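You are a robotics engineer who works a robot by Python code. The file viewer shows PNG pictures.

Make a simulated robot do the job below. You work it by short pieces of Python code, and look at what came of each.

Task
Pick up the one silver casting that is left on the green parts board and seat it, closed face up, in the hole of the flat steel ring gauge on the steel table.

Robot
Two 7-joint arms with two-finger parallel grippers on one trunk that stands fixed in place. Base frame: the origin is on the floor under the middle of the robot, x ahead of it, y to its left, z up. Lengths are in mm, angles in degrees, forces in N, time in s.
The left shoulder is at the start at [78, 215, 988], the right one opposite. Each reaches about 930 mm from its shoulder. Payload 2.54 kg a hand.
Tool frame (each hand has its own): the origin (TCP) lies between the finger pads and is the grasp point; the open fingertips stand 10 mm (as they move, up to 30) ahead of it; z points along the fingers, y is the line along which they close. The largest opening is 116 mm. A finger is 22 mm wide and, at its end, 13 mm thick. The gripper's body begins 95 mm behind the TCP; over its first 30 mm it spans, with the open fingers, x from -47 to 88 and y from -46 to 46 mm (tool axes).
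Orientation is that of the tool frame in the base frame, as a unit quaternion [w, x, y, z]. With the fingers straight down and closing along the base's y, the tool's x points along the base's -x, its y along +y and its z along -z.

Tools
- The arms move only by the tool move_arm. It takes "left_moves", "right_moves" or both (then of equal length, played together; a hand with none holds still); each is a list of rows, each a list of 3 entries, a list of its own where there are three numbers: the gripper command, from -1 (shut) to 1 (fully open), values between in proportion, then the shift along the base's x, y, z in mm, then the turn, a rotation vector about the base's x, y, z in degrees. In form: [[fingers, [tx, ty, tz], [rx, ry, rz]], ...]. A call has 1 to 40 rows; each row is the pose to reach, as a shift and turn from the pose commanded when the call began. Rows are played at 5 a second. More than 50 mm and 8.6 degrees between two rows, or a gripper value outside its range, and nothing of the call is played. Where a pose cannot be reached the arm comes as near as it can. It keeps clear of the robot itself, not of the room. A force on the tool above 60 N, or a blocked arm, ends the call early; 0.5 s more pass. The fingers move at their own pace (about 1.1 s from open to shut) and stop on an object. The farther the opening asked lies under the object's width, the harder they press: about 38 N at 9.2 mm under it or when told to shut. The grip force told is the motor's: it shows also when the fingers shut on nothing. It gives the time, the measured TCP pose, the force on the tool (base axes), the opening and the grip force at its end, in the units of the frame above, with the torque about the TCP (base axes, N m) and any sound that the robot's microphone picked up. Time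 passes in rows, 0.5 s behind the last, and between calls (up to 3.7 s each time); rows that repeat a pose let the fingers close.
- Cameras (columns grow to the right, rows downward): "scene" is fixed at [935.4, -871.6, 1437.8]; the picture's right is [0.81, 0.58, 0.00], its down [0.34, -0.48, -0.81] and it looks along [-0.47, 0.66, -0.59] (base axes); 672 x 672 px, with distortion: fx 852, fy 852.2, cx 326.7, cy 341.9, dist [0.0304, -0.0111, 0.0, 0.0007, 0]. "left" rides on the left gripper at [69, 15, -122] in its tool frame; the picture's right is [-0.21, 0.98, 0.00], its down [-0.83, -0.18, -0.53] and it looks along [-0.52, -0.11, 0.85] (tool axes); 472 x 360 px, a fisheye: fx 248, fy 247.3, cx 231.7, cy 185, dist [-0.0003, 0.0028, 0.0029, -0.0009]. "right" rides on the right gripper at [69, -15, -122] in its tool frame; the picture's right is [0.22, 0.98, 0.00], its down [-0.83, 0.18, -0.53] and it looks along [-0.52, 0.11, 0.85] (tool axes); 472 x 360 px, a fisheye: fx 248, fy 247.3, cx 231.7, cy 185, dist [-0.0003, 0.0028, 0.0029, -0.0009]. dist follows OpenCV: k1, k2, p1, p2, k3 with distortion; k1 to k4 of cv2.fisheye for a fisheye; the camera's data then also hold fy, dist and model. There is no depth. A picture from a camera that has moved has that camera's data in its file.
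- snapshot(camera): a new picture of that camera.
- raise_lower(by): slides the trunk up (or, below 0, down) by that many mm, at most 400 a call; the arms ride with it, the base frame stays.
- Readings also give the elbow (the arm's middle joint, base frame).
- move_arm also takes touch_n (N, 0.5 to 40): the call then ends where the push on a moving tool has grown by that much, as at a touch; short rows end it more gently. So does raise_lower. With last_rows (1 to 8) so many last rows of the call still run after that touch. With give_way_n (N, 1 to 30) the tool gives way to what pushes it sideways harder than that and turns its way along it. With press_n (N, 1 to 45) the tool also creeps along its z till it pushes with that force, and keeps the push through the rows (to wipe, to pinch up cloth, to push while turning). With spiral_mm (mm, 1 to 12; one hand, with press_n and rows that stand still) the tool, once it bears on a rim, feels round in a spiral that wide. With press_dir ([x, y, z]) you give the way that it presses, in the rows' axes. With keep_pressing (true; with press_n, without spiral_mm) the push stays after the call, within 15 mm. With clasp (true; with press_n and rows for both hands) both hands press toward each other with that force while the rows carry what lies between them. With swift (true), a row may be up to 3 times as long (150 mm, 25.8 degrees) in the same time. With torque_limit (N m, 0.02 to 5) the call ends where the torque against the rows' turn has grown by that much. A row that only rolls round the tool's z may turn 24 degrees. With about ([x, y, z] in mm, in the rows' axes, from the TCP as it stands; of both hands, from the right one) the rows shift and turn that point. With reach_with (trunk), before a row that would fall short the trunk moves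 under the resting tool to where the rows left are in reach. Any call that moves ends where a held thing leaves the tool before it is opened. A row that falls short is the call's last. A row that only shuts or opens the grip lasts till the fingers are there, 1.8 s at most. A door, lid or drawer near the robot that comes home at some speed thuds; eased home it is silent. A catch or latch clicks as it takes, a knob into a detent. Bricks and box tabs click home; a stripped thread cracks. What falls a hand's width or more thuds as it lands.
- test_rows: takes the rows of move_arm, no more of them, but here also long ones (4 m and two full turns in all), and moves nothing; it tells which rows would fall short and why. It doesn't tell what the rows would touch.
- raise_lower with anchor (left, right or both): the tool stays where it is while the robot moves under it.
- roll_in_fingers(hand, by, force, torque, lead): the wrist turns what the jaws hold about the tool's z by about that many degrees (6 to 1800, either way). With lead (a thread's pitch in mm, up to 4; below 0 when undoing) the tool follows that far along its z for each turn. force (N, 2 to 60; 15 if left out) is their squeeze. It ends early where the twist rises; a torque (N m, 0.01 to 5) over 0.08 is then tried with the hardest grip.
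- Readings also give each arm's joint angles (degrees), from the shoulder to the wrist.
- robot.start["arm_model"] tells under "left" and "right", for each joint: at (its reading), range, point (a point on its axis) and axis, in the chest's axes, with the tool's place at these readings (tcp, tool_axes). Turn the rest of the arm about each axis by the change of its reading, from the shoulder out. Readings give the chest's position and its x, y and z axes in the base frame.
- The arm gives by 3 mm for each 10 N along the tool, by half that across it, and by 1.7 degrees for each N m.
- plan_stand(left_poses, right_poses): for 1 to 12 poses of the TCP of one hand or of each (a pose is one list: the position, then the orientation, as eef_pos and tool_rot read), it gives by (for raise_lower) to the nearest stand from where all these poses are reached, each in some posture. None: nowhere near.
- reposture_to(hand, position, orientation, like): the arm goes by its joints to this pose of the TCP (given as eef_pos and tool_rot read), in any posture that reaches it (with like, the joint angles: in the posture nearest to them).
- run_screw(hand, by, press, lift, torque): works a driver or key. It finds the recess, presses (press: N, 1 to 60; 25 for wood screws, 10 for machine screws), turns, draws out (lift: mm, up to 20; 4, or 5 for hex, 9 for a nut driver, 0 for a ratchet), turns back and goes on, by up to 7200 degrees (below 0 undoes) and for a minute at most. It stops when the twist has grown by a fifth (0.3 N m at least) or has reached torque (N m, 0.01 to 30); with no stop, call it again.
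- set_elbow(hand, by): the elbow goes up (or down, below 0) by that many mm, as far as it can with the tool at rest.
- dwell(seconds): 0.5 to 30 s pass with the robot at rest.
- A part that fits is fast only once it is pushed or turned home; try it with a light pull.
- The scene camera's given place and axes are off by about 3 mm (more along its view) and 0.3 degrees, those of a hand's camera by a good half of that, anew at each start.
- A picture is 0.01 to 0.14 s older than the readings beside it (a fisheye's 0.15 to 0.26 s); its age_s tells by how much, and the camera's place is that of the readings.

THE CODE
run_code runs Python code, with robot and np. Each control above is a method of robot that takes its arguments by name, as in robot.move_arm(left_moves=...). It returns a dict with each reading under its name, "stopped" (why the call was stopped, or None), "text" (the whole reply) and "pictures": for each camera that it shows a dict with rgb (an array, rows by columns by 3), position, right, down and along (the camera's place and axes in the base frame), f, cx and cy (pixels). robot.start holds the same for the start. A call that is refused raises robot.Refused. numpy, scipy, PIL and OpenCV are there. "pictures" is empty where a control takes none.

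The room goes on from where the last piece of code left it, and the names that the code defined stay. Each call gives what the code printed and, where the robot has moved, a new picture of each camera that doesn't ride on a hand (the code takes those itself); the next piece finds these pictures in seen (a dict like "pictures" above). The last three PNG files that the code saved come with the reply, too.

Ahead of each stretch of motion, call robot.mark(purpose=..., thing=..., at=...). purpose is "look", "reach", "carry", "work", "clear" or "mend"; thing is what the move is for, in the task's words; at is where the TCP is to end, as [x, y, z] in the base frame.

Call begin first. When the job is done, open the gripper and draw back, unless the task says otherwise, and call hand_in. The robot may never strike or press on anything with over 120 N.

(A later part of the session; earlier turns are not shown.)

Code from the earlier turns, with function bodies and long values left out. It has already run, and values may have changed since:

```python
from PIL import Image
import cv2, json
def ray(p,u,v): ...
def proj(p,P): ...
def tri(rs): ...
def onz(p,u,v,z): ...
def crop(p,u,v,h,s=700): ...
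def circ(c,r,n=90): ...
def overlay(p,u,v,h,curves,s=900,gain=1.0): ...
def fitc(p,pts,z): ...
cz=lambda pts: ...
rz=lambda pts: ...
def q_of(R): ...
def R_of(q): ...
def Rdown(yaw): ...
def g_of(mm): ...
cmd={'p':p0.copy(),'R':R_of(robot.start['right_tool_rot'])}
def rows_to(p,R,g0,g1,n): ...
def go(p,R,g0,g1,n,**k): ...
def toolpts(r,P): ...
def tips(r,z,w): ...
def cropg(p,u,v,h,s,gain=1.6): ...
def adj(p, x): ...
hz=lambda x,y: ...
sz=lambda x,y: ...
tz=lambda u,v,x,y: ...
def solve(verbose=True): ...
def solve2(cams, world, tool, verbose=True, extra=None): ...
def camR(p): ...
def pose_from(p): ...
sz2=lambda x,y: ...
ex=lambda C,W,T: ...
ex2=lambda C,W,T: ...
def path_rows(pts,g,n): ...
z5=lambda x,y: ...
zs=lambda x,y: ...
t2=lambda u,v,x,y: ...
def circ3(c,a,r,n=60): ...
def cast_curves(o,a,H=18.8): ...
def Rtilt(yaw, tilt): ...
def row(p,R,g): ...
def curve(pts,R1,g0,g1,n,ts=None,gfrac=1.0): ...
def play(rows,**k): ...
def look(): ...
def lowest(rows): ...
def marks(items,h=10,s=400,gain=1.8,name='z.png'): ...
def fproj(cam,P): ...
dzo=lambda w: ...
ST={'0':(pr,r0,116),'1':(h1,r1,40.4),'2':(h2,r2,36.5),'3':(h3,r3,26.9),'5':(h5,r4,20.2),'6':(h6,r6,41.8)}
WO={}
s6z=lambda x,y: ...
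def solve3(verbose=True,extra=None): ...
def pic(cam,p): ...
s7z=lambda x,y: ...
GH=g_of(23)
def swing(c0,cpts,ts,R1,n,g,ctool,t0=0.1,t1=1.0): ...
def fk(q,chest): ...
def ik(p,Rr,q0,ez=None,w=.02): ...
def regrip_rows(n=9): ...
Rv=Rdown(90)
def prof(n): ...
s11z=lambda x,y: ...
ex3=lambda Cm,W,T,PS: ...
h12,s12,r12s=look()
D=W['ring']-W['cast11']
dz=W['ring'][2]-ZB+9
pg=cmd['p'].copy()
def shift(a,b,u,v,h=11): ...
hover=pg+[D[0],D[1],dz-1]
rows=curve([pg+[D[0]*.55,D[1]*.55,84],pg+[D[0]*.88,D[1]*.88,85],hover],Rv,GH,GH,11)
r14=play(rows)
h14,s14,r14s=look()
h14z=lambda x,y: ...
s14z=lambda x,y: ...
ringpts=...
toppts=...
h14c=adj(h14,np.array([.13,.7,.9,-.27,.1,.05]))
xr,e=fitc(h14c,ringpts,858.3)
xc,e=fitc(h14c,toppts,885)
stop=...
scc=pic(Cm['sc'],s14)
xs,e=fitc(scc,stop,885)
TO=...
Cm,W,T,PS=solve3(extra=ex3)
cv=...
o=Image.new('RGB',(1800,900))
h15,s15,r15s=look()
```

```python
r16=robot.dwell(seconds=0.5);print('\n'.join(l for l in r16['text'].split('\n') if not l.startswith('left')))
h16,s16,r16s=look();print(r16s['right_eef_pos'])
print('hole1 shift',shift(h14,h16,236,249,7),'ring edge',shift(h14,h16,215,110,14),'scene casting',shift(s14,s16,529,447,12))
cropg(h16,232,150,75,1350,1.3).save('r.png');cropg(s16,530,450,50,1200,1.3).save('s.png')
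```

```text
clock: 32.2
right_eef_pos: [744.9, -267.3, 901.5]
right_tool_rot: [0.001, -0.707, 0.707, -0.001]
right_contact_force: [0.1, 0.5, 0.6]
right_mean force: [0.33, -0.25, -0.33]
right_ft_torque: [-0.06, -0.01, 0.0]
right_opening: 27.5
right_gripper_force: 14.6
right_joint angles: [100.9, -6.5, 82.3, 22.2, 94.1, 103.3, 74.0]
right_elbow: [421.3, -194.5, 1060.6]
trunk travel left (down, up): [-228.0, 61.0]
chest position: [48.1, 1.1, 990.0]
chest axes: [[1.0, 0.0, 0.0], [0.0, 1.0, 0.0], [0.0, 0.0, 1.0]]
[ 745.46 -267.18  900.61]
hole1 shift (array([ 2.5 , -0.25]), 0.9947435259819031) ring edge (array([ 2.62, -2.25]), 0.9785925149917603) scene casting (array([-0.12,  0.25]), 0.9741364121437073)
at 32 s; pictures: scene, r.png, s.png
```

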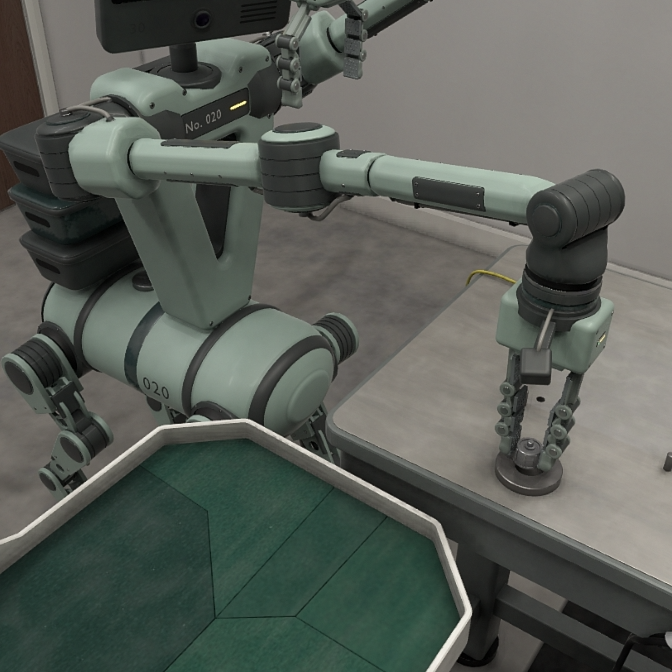

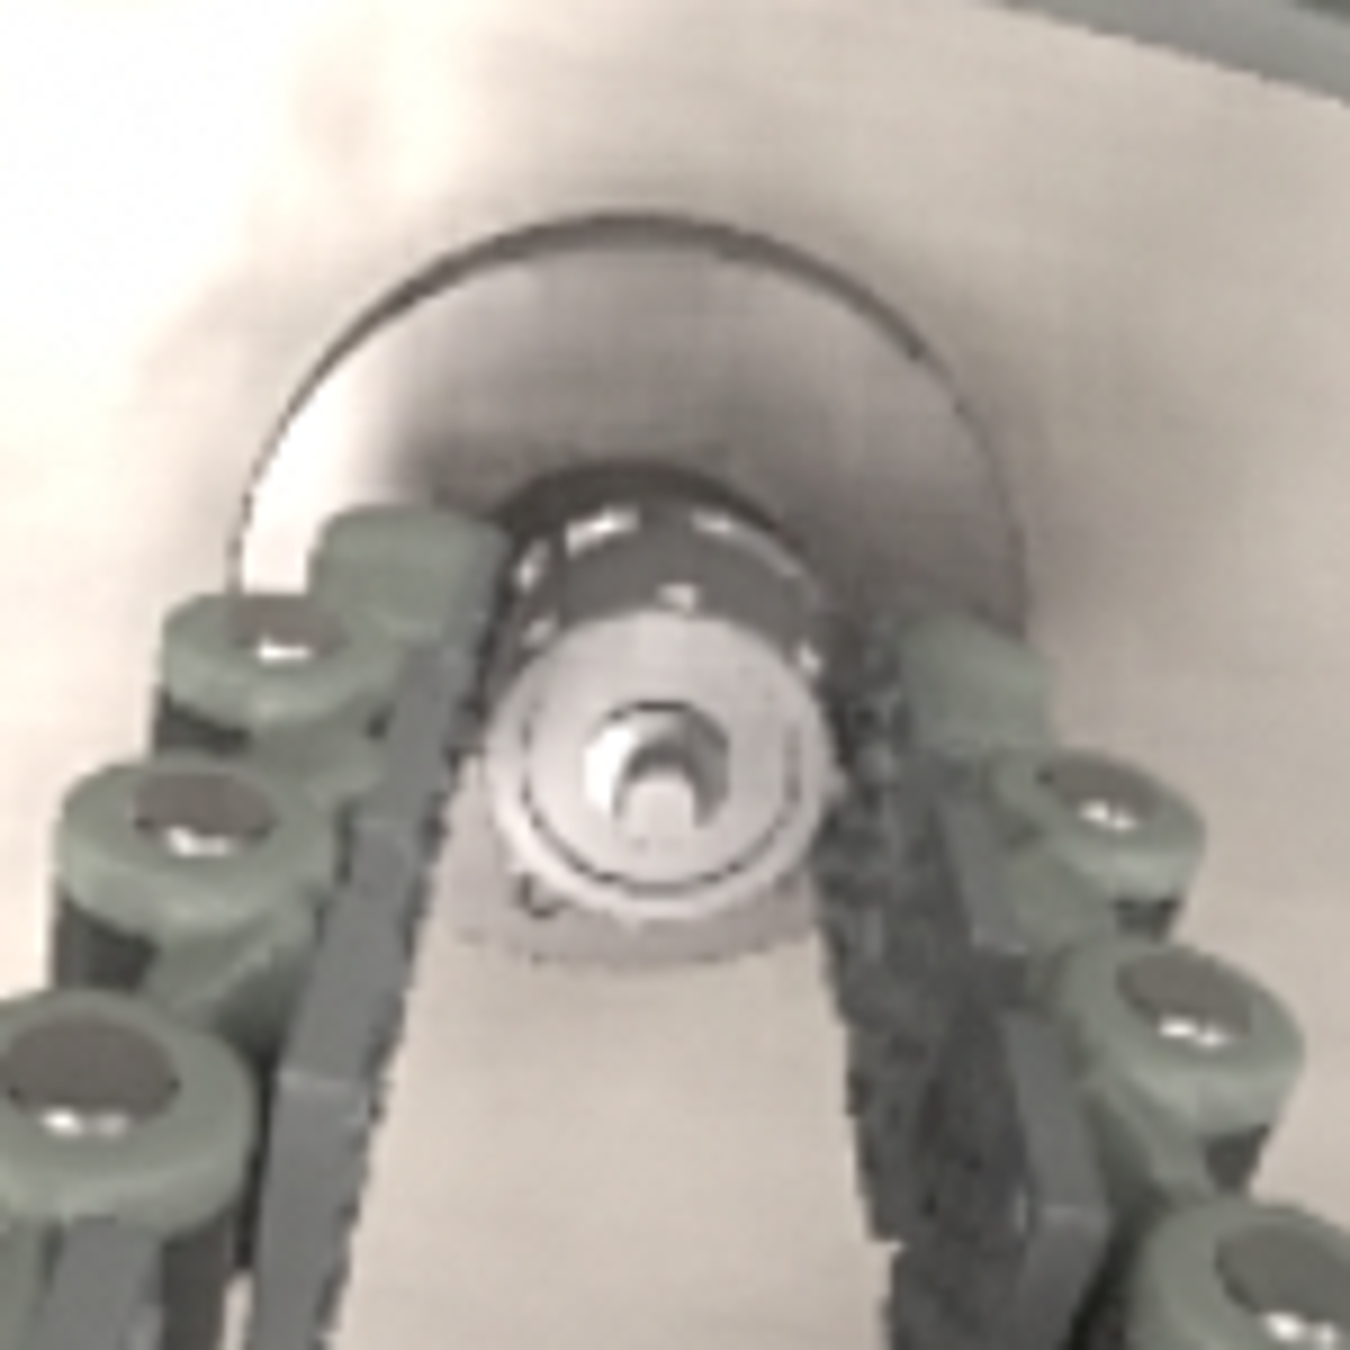

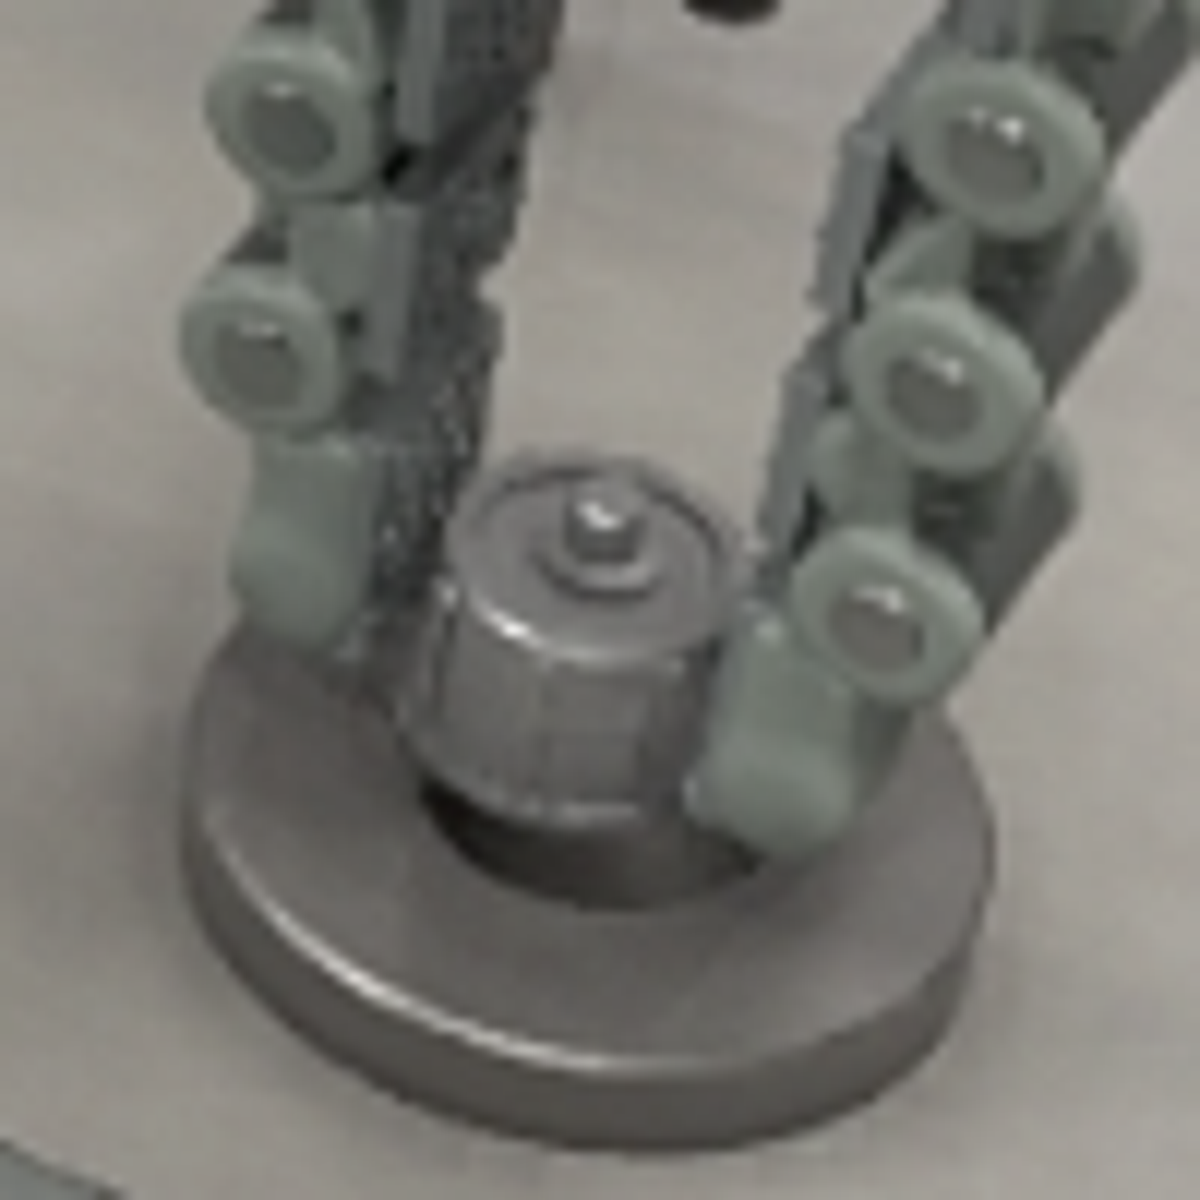

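```python
def blob(p,u,v,h=7):
    g=cv2.cvtColor(p['rgb'],cv2.COLOR_RGB2GRAY).astype(float)[v-h:v+h+1,u-h:u+h+1];w=np.clip(np.percentile(g,60)-12-g,0,None);yy,xx=np.mgrid[-h:h+1,-h:h+1]
    return np.array([u+(w*xx).sum()/w.sum(),v+(w*yy).sum()/w.sum()])
ST['14']=(h16,r16,27.4)
h16c=adj(h16,np.array([.13,.7,.9,-.27,.1,.05]))
ringpts=[h14z(*p) for p in [(241,570),(256,490),(305,402),(400,313),(500,265),(620,245),(720,254),(820,291),(900,349),(965,425),(1005,505),(1022,590),(460,935),(540,958),(620,967),(720,959),(812,935)]]
xr,e=fitc(h16c,ringpts,858.3);print('ring',xr,e);xc,e=fitc(h16c,toppts,885);print('top',xc,e)
WO['ring']=[o for o in WO['ring'] if o[0]!='14']+[('14',proj(h16c,[xr[0],xr[1],858.3])[0])]
WO['hole1']=[o for o in WO['hole1'] if o[0]!='14']+[('14',blob(h16,239,249))];print(blob(h16,239,249))
ds=np.array([-.12,.25])
WO['cast14']=[('14',proj(h16c,[xc[0],xc[1],885])[0]),('sc',proj(scc,[xs[0],xs[1],885])[0]+ds)]
TO=[(a,b,c,d_,e_,np.array(uv_)+(ds if (b=='sc' and c=='14') else 0)) for a,b,c,d_,e_,uv_ in TO]
Cm,W,T,PS=solve3(extra=ex3)
print('ring-cast',W['ring']-W['cast14'],'cast in tool',PS['14'][1].T@(W['cast14']-PS['14'][0]))
cv=[(circ(W['ring'],31.6),'red'),(circ(W['ring'],14.8),'red'),(circ(W['ring']-[0,0,8.5],32),'blue'),(circ(W['cast14'],12.1),'yellow'),(circ(W['cast14']-[0,0,18.0],14.1),'cyan')]
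o=Image.new('RGB',(1800,900));o.paste(overlay(pic(Cm['14'],h16),226,142,50,cv,900,1.3),(0,0));o.paste(overlay(pic(Cm['sc'],s16),529,462,40,cv,900,1.3),(900,0));o.save('z.png')
# the offset as a function of the assumed height gap, from each camera alone
for gap in (24,25,26,27,28):
    zc=884.5;a_=onz(pic(Cm['14'],h16),*WO['ring'][-1][1],zc-gap)-onz(pic(Cm['14'],h16),*WO['cast14'][0][1],zc)
    b_=onz(pic(Cm['sc'],s16),*WO['ring'][0][1],zc-gap)-onz(pic(Cm['sc'],s16),*WO['cast14'][1][1],zc);print(gap,a_[:2],b_[:2])
```

```text
ring [ 747.99 -266.37   31.64] 0.5138338013718062
top [ 745.61 -268.03   11.98] 0.14150839069052168
[238.79 248.82]
rms 0.72 [('p27', 3.3), ('p62', -1.9), ('B/7', 2.5), ('C/1', 1.9), ('C/6', -2.2), ('rv3/sc/1', 1.9), ('cp/1/1', -2.5), ('rv1/3/3', 2.0), ('cp/6/6', -2.9), ('cp/6/6', 2.0), ('cp/11/11', -1.8)]
[[-0.64  0.25 -2.58  0.34  0.22 -0.1 ]
 [ 0.12  0.69  1.07 -0.26  0.11  0.05]
 [-0.03  0.53  0.14 -0.16 -0.01 -0.05]]
0 tcp [ 348.57 -448.83 1121.2 ] minus reading [0.27 0.37 0.  ] [ 0.03 -0.06  0.2 ]
1 tcp [ 547.88 -556.15  864.53] minus reading [-0.62  0.15  0.13] [ 0.87  0.31 -0.19]
2 tcp [ 549.31 -559.34  836.16] minus reading [ 0.61 -0.34  0.36] [0.07 0.18 0.11]
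3 tcp [ 549.62 -555.32  833.88] minus reading [-0.78  1.18  0.58] [-0.05 -0.   -0.03]
5 tcp [ 624.69 -443.57  922.63] minus reading [ 1.59 -0.07  0.13] [-0.33  0.07 -0.12]
6 tcp [ 560.63 -474.28  847.91] minus reading [ 0.73 -0.48  0.21] [-0.05 -0.16  0.36]
7 tcp [ 574.53 -469.26  825.66] minus reading [-0.67  0.14  0.46] [0.08 0.1  0.  ]
11 tcp [ 578.65 -496.76  829.43] minus reading [-0.25  1.24 -1.67] [-0.11  0.15 -0.09]
10 tcp [ 579.63 -479.66  824.19] minus reading [0.23 0.84 1.59] [-0.2  -0.34 -0.01]
14 tcp [ 744.49 -267.42  901.04] minus reading [-0.41 -0.12 -0.46] [-0.16  0.13 -0.09]
{'cast': [549.8, -556.7, 813.0], 'A': [581.1, -543.0, 794.5], 'B': [638.1, -500.3, 794.6], 'C': [489.4, -451.5, 794.4], 'hole1': [711.3, -155.6, 850.2], 'hole2': [711.1, 3.8, 850.2], 'ring': [747.0, -266.5, 858.2], 'cast3': [550.0, -556.6, 813.0], 'boss': [579.9, -464.7, 809.0], 'open': [601.8, -456.7, 808.6], 'cast11': [579.8, -495.8, 813.0], 'cast10': [579.3, -495.2, 813.3], 'cast14': [744.2, -266.7, 882.1]}
{'rv1': [11.9, 12.6, 2.2], 'rv2': [11.7, 13.2, -21.7], 'rv3': [12.1, 13.7, -45.8], 'cp': [10.6, 0.3, 28.6]}
ring-cast [  2.77   0.21 -23.85] cast in tool [-0.77  0.26 18.98]
24 [2.61 0.44] [2.83 0.58]
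25 [2.54 0.86] [2.51 1.63]
26 [2.47 1.28] [2.18 2.67]
27 [2.4 1.7] [1.86 3.72]
28 [2.33 2.12] [1.53 4.76]
at 32 s; pictures: z.png
```

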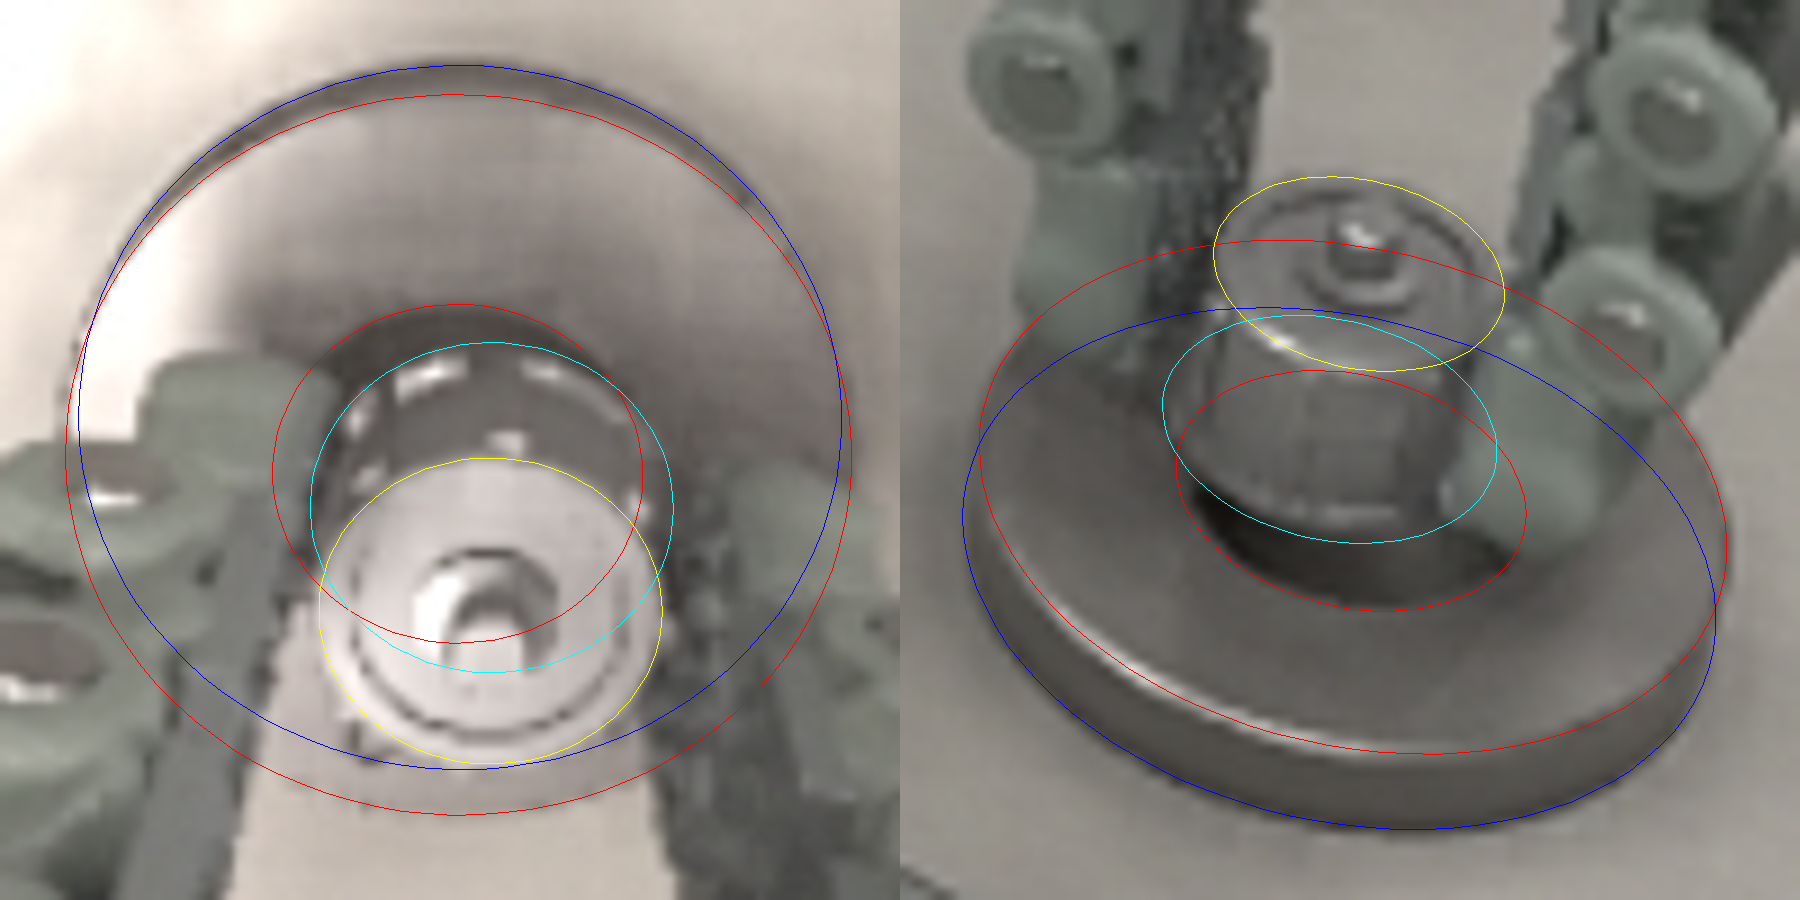

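```python
d=np.array([2.65,0.45,-4.2])
robot.mark(purpose='carry',thing='silver casting into the hole of the ring gauge',at=[747.5,-266.8,887])
rows=[row(cmd['p']+d*[.7,.7,.5],Rv,GH),row(cmd['p']+d,Rv,GH),row(cmd['p']+d,Rv,GH),row(cmd['p']+d,Rv,GH)]
r17=play(rows);h17,s17,r17s=look();print(r17s['right_eef_pos'])
print('in hand',shift(h16,h17,230,160,14),'scene casting',shift(s16,s17,529,447,12))
cropg(h17,232,150,75,1350,1.3).save('r.png');cropg(s17,530,450,50,1200,1.3).save('s.png')
```

```text
clock: 33.0
right_eef_pos: [748.2, -267.6, 896.0]
right_tool_rot: [0.001, -0.707, 0.707, -0.001]
right_contact_force: [0.5, 0.5, -0.9]
right_mean force: [-0.6, -0.12, -0.55]
right_ft_torque: [-0.01, -0.02, 0.0]
right_opening: 27.5
right_gripper_force: 13.9
right_joint angles: [100.7, -5.4, 82.5, 19.9, 94.3, 102.8, 75.3]
right_elbow: [420.3, -202.5, 1056.8]
right joints allow a turn about the tool's z of: [90.0, -240.0]
trunk travel left (down, up): [-228.0, 61.0]
chest position: [48.1, 1.1, 990.0]
chest axes: [[1.0, 0.0, 0.0], [0.0, 1.0, 0.0001], [0.0, -0.0001, 1.0]]
[ 748.74 -266.85  896.94]
in hand (array([0., 0.]), 0.9951640963554382) scene casting (array([2.12, 3.88]), 0.9585886001586914)
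at 33 s; pictures: scene, r.png, s.png
```

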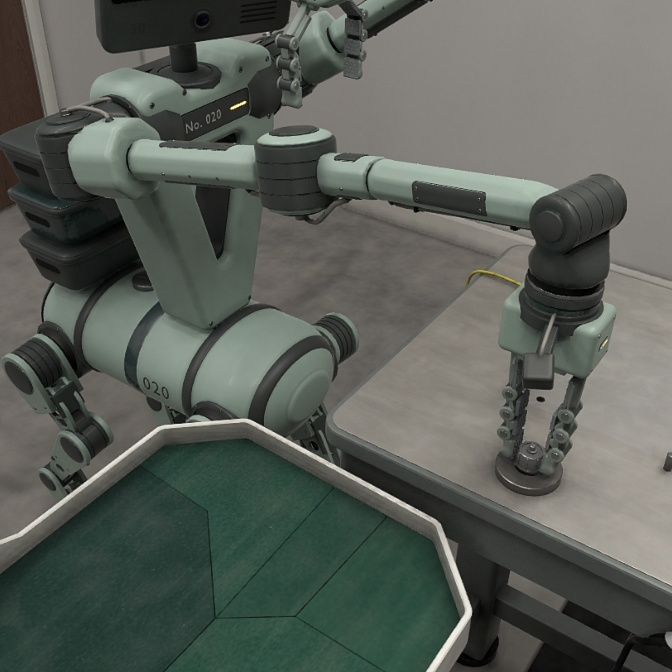

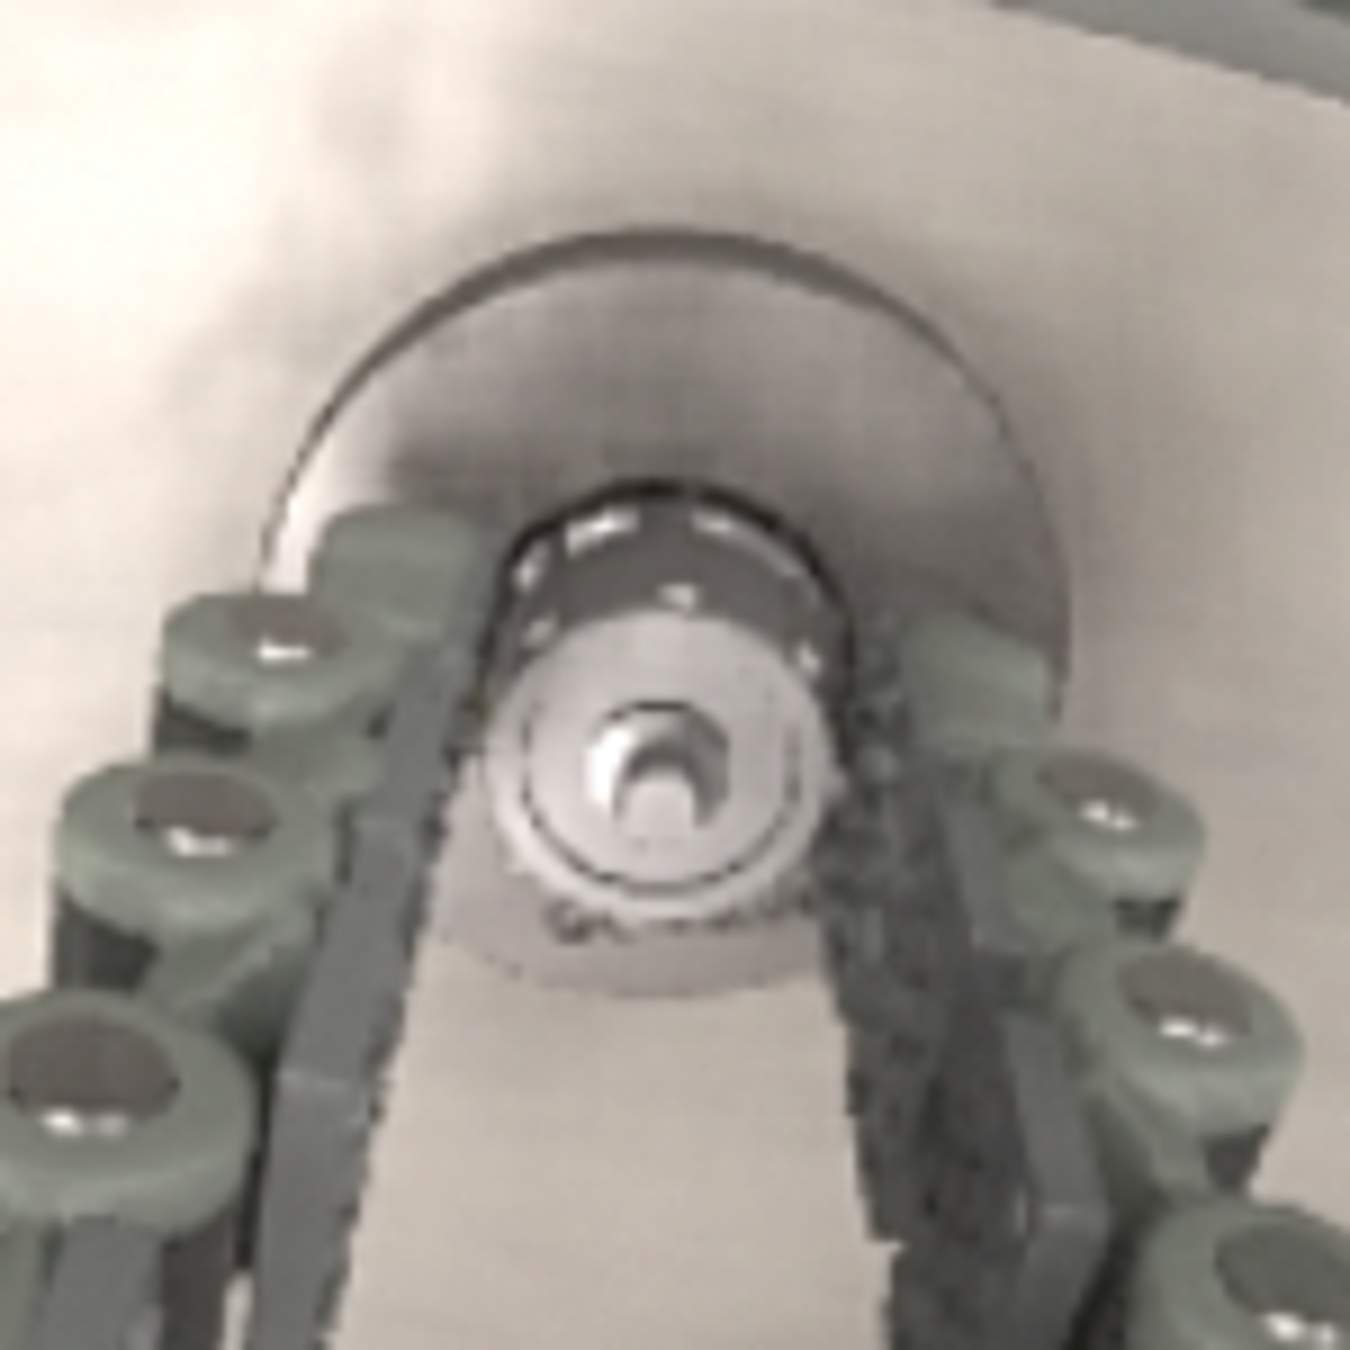

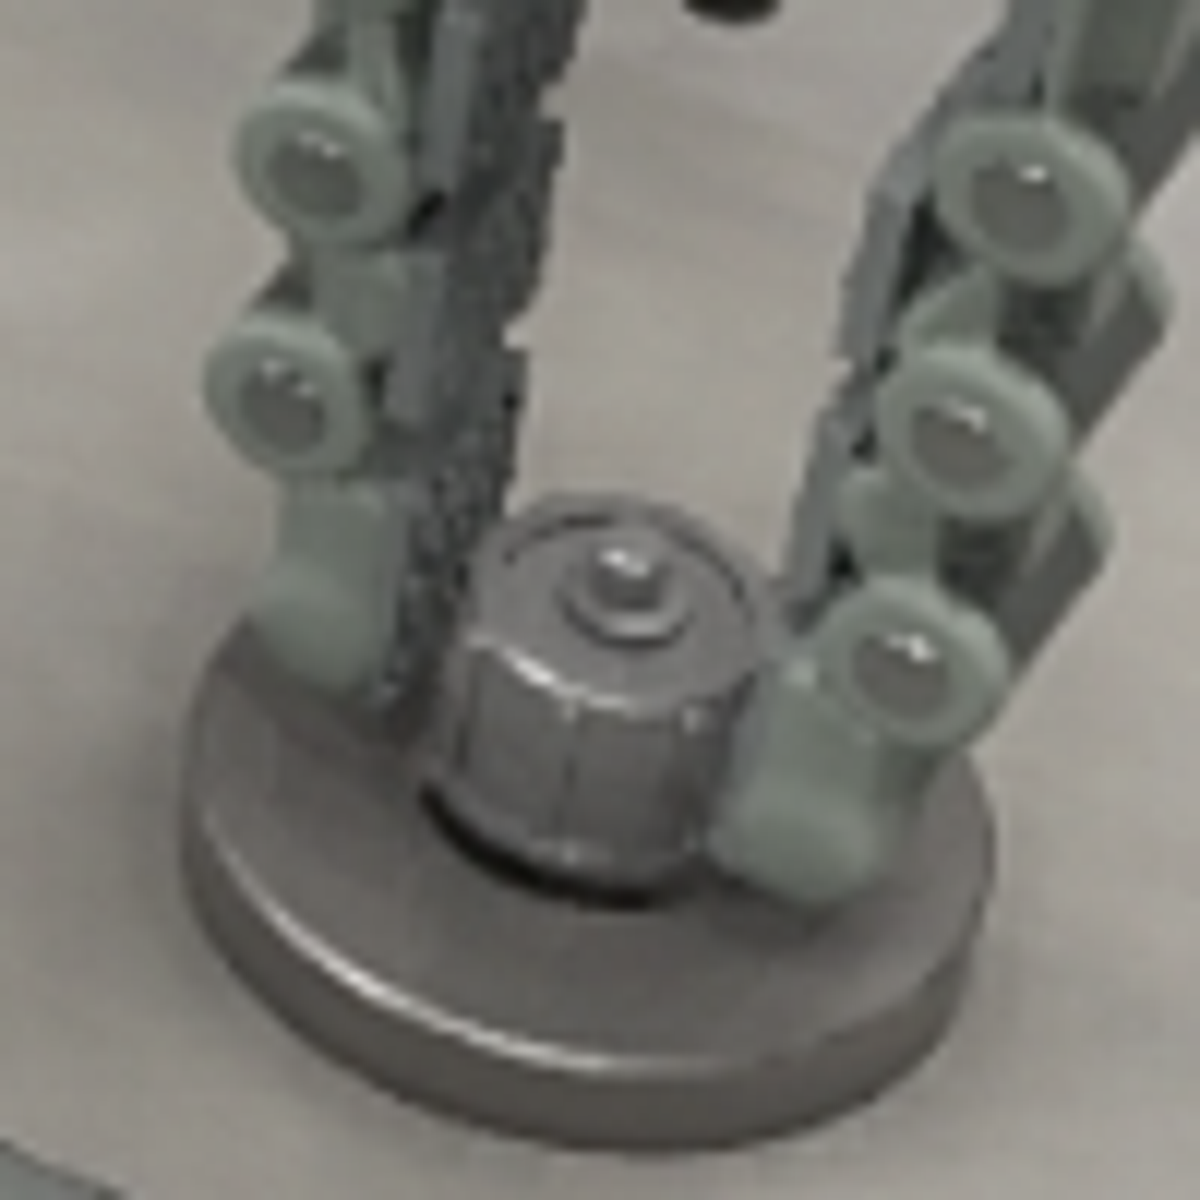

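```python
h17c=adj(h17,np.array([.13,.7,.9,-.27,.1,.05]));h17c['right'],h17c['down'],h17c['along']=Cm['14'][1].T
rp=[h14z(*p) for p in [(274,570),(296,490),(345,412),(430,330),(530,281),(660,258),(760,270),(860,307),(940,367),(1005,448),(1050,535),(1070,620),(1062,700),(440,940),(540,982),(660,998),(740,992),(820,973)]]
xr,e=fitc(h17c,rp,858.3);print(xr,e);ruv=proj(h17c,[xr[0],xr[1],858.3])[0]
for gap in (18.5,19,19.5,20,21):
    zc=858.3+gap;a_=onz(h17c,*ruv,858.3)-onz(h17c,*WO['cast14'][0][1],zc)
    b_=onz(pic(Cm['sc'],s16),*WO['ring'][0][1],858.3)-onz(pic(Cm['sc'],s16),*(WO['cast14'][1][1]+[2.12,3.88]),zc);print(gap,a_[:2],b_[:2])
```

```text
[ 748.32 -266.65   31.74] 0.5713153574928675
18.5 [-0.1  -0.63] [ 0.82 -1.64]
19 [-0.15 -0.38] [ 0.65 -1.09]
19.5 [-0.2  -0.14] [ 0.48 -0.55]
20 [-0.25  0.11] [ 0.31 -0.01]
21 [-0.35  0.6 ] [-0.03  1.07]
at 33 s; pictures: none, as the robot has not moved
```

```python
pb=cmd['p'].copy()
rows=[row(pb+[0,0,-z],Rv,GH) for z in (1.2,2.4,3.6,5,6.5,8,9,10,11,12)]
r18=play(rows,touch_n=4);h18,s18,r18s=look();print(r18s['right_eef_pos'])
print('in hand',shift(h16,h18,230,160,14),'scene casting',shift(s17,s18,531,451,11),'ring',shift(s17,s18,520,485,10))
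cropg(h18,232,150,75,1350,1.3).save('r.png');cropg(s18,530,450,50,1200,1.3).save('s.png')
```

```text
clock: 34.8
right_eef_pos: [749.7, -266.6, 895.1]
right_tool_rot: [0.001, -0.707, 0.707, -0.001]
right_contact_force: [-0.2, -0.1, 0.1]
right_ft_torque: [0.01, -0.02, 0.03]
right_opening: 27.5
right_gripper_force: 15.0
right_joint angles: [100.7, -4.4, 82.7, 17.7, 94.5, 102.5, 76.5]
right_elbow: [421.9, -208.9, 1056.9]
right joints allow a turn about the tool's z of: [90.0, -250.0]
trunk travel left (down, up): [-226.0, 63.0]
chest position: [48.0, 1.1, 989.9]
chest axes: [[1.0, 0.0, 0.0001], [0.0, 1.0, 0.0], [-0.0001, 0.0, 1.0]]
stopped in row 7 (right hand): the force on the tool changed by as much as was asked; the commanded pose now lies on the row's line, as far along as the tool got
[ 749.33 -266.51  895.26]
in hand (array([0., 0.]), 0.9887726902961731) scene casting (array([2., 2.]), 0.9301996231079102) ring (array([0., 0.]), 0.9927499890327454)
at 35 s; pictures: scene, r.png, s.png
```

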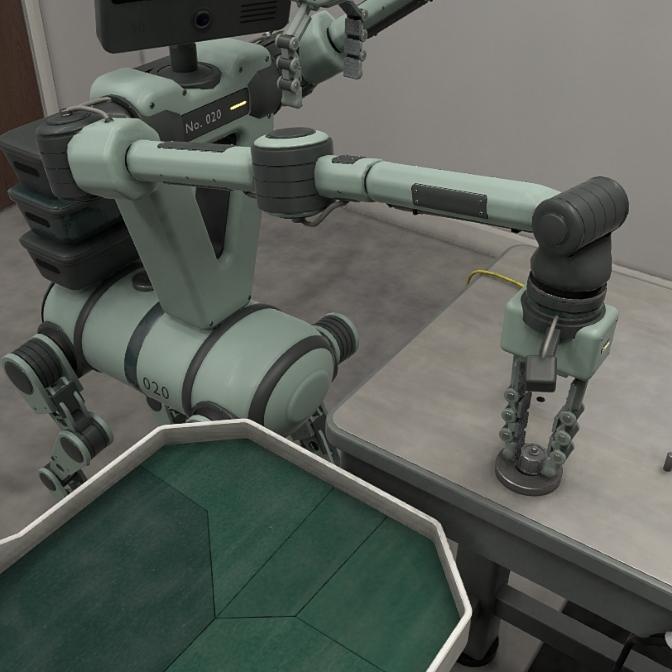

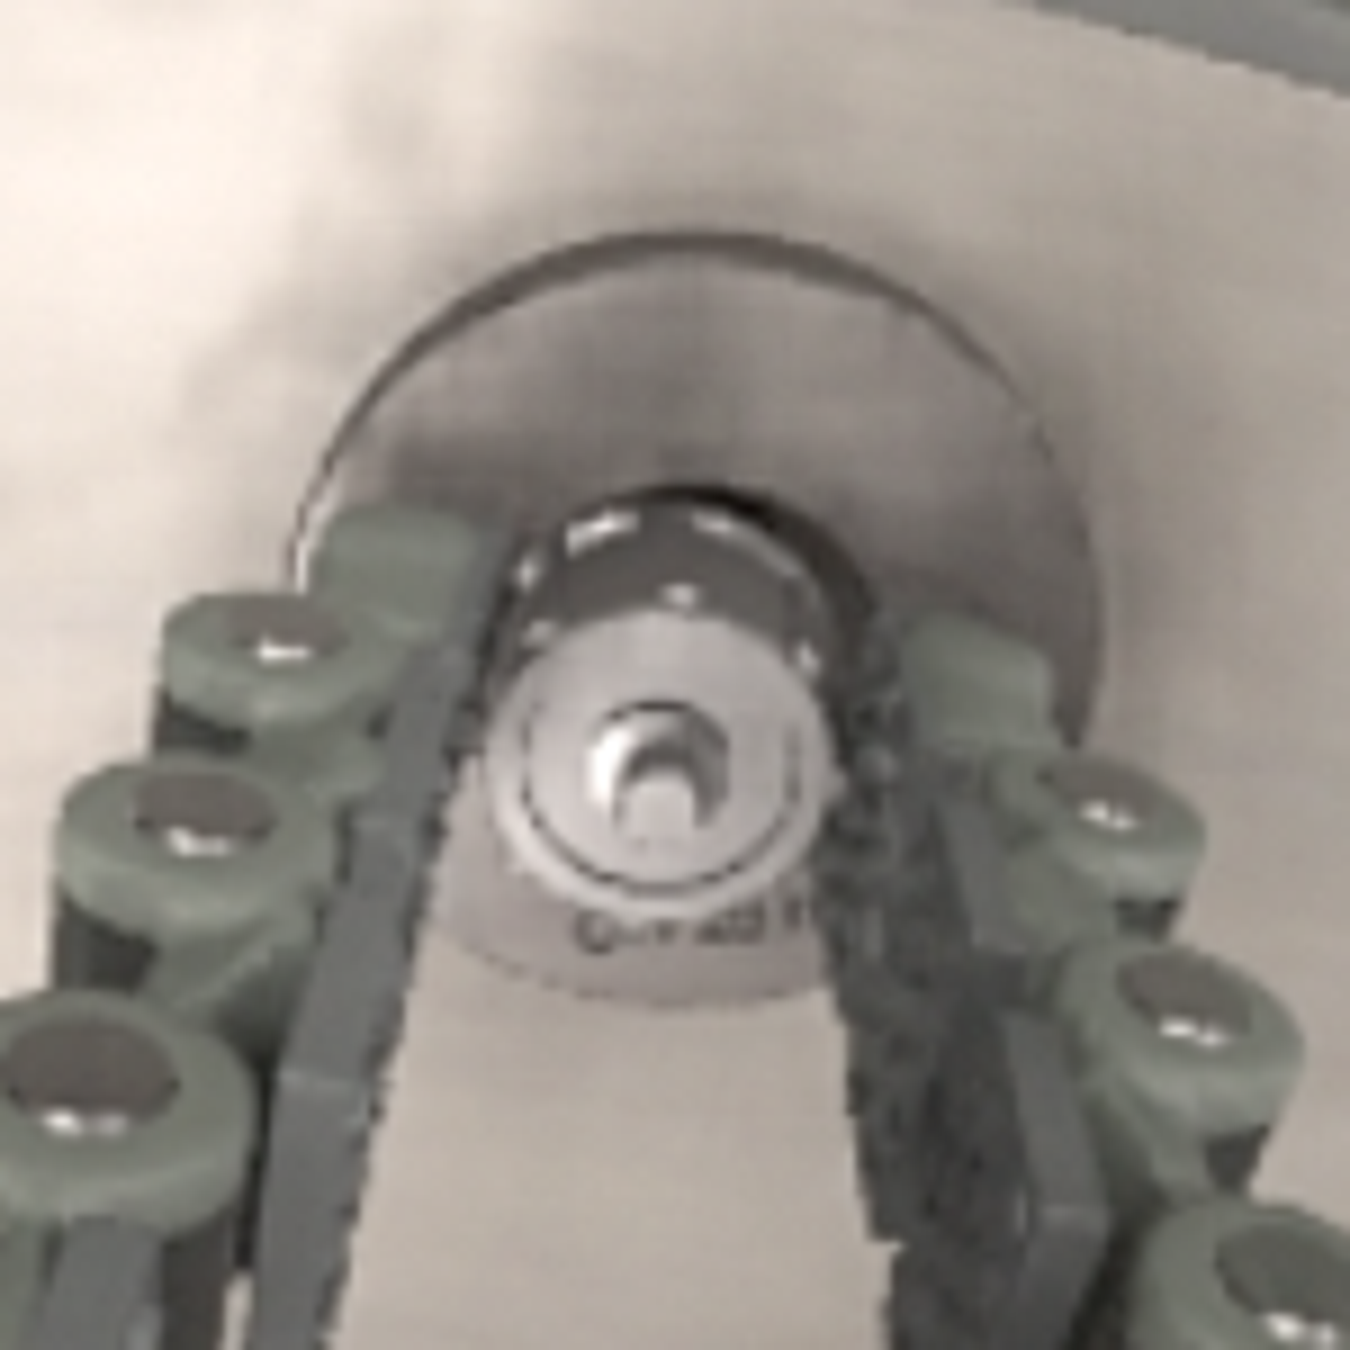

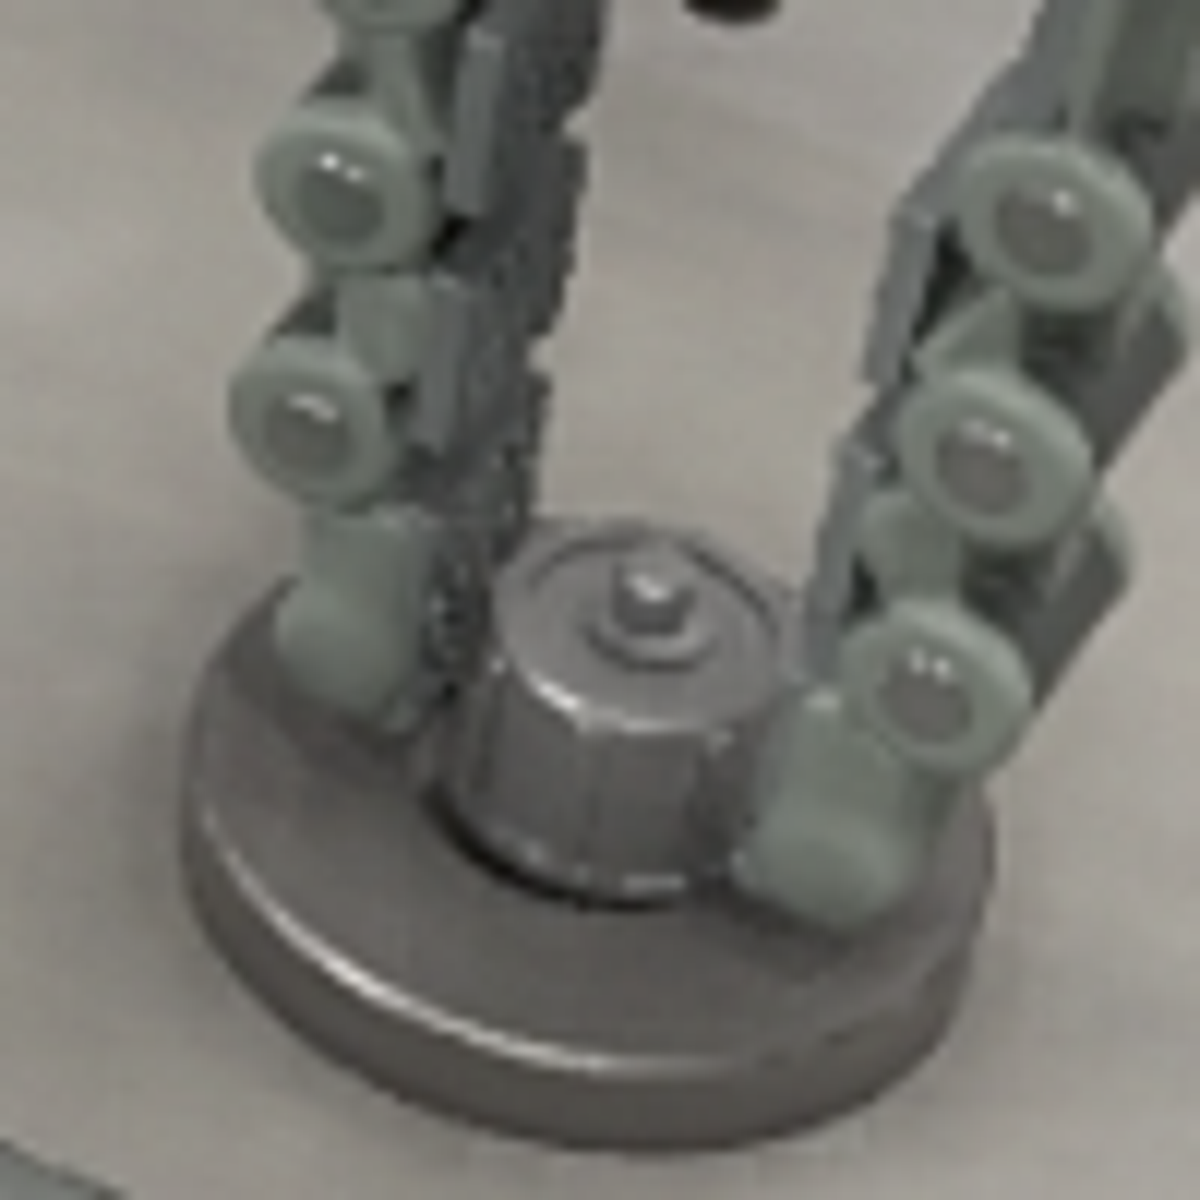

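```python
rp=[h14z(*p) for p in [(303,570),(326,490),(378,408),(460,330),(560,281),(690,259),(790,271),(890,308),(970,368),(1035,450),(1080,540),(1102,630),(1092,720),(440,930),(560,988),(690,1008),(760,1003),(830,988)]]
h18c=dict(h17c);h18c['position']=h17c['position']+[2,0,-2]
xr,e=fitc(h18c,rp,858.3);print(xr,e);ruv=proj(h18c,[xr[0],xr[1],858.3])[0]
for gap in (17,17.5,18,18.5,19):
    zc=858.3+gap;a_=onz(h18c,*ruv,858.3)-onz(h18c,*WO['cast14'][0][1],zc)
    b_=onz(pic(Cm['sc'],s16),*WO['ring'][0][1],858.3)-onz(pic(Cm['sc'],s16),*(WO['cast14'][1][1]+[4.12,5.88]),zc);print(gap,a_[:2],b_[:2])
```

```text
[ 748.15 -267.49   31.68] 0.6780540992105344
17 [-2.32 -1.23] [-1.41 -1.78]
17.5 [-2.37 -0.98] [-1.58 -1.24]
18 [-2.42 -0.74] [-1.74 -0.7 ]
18.5 [-2.47 -0.49] [-1.91 -0.16]
19 [-2.52 -0.25] [-2.07  0.38]
at 35 s; pictures: none, as the robot has not moved
```

```python
robot.mark(purpose='work',thing='silver casting into the hole of the ring gauge',at=[747.5,-267.1,887.5])
d=np.array([-2.2,-0.5,0])
rows=[[GH,[float(x) for x in d*k],[0,0,0]] for k in (.35,.65,.85,1,1,1,1,1,1,1)]
r19=play(rows,press_n=3);cmd['p']=np.array(r19['right_eef_pos']);cmd['R']=Rv;h19,s19,r19s=look();print(r19s['right_eef_pos'])
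print('in hand',shift(h16,h19,230,160,14),'scene casting',shift(s18,s19,533,452,10),'ring',shift(s17,s19,520,487,8))
cropg(h19,232,150,75,1350,1.3).save('r.png');cropg(s19,530,450,50,1200,1.3).save('s.png')
```

```text
clock: 37.0
right_eef_pos: [747.9, -266.8, 890.2]
right_tool_rot: [0.0, -0.706, 0.708, -0.002]
right_contact_force: [1.4, -1.1, 3.7]
right_mean force: [0.58, -0.17, 0.86]
right_ft_torque: [0.03, 0.06, -0.04]
right_opening: 27.5
right_gripper_force: 14.2
right_joint angles: [99.9, -6.7, 82.5, 22.5, 94.2, 102.3, 74.0]
right_elbow: [424.7, -194.7, 1054.0]
right joints allow a turn about the tool's z of: [90.0, -240.0]
trunk travel left (down, up): [-226.0, 63.0]
chest position: [47.9, 1.2, 990.0]
chest axes: [[1.0, 0.0, 0.0003], [0.0, 1.0, -0.0001], [-0.0003, 0.0001, 1.0]]
[ 747.94 -266.93  888.52]
in hand (array([0., 0.]), 0.9918583631515503) scene casting (array([-3.62,  3.38]), 0.7516353130340576) ring (array([-0.12,  0.  ]), 0.9828490614891052)
at 37 s; pictures: scene, r.png, s.png
```

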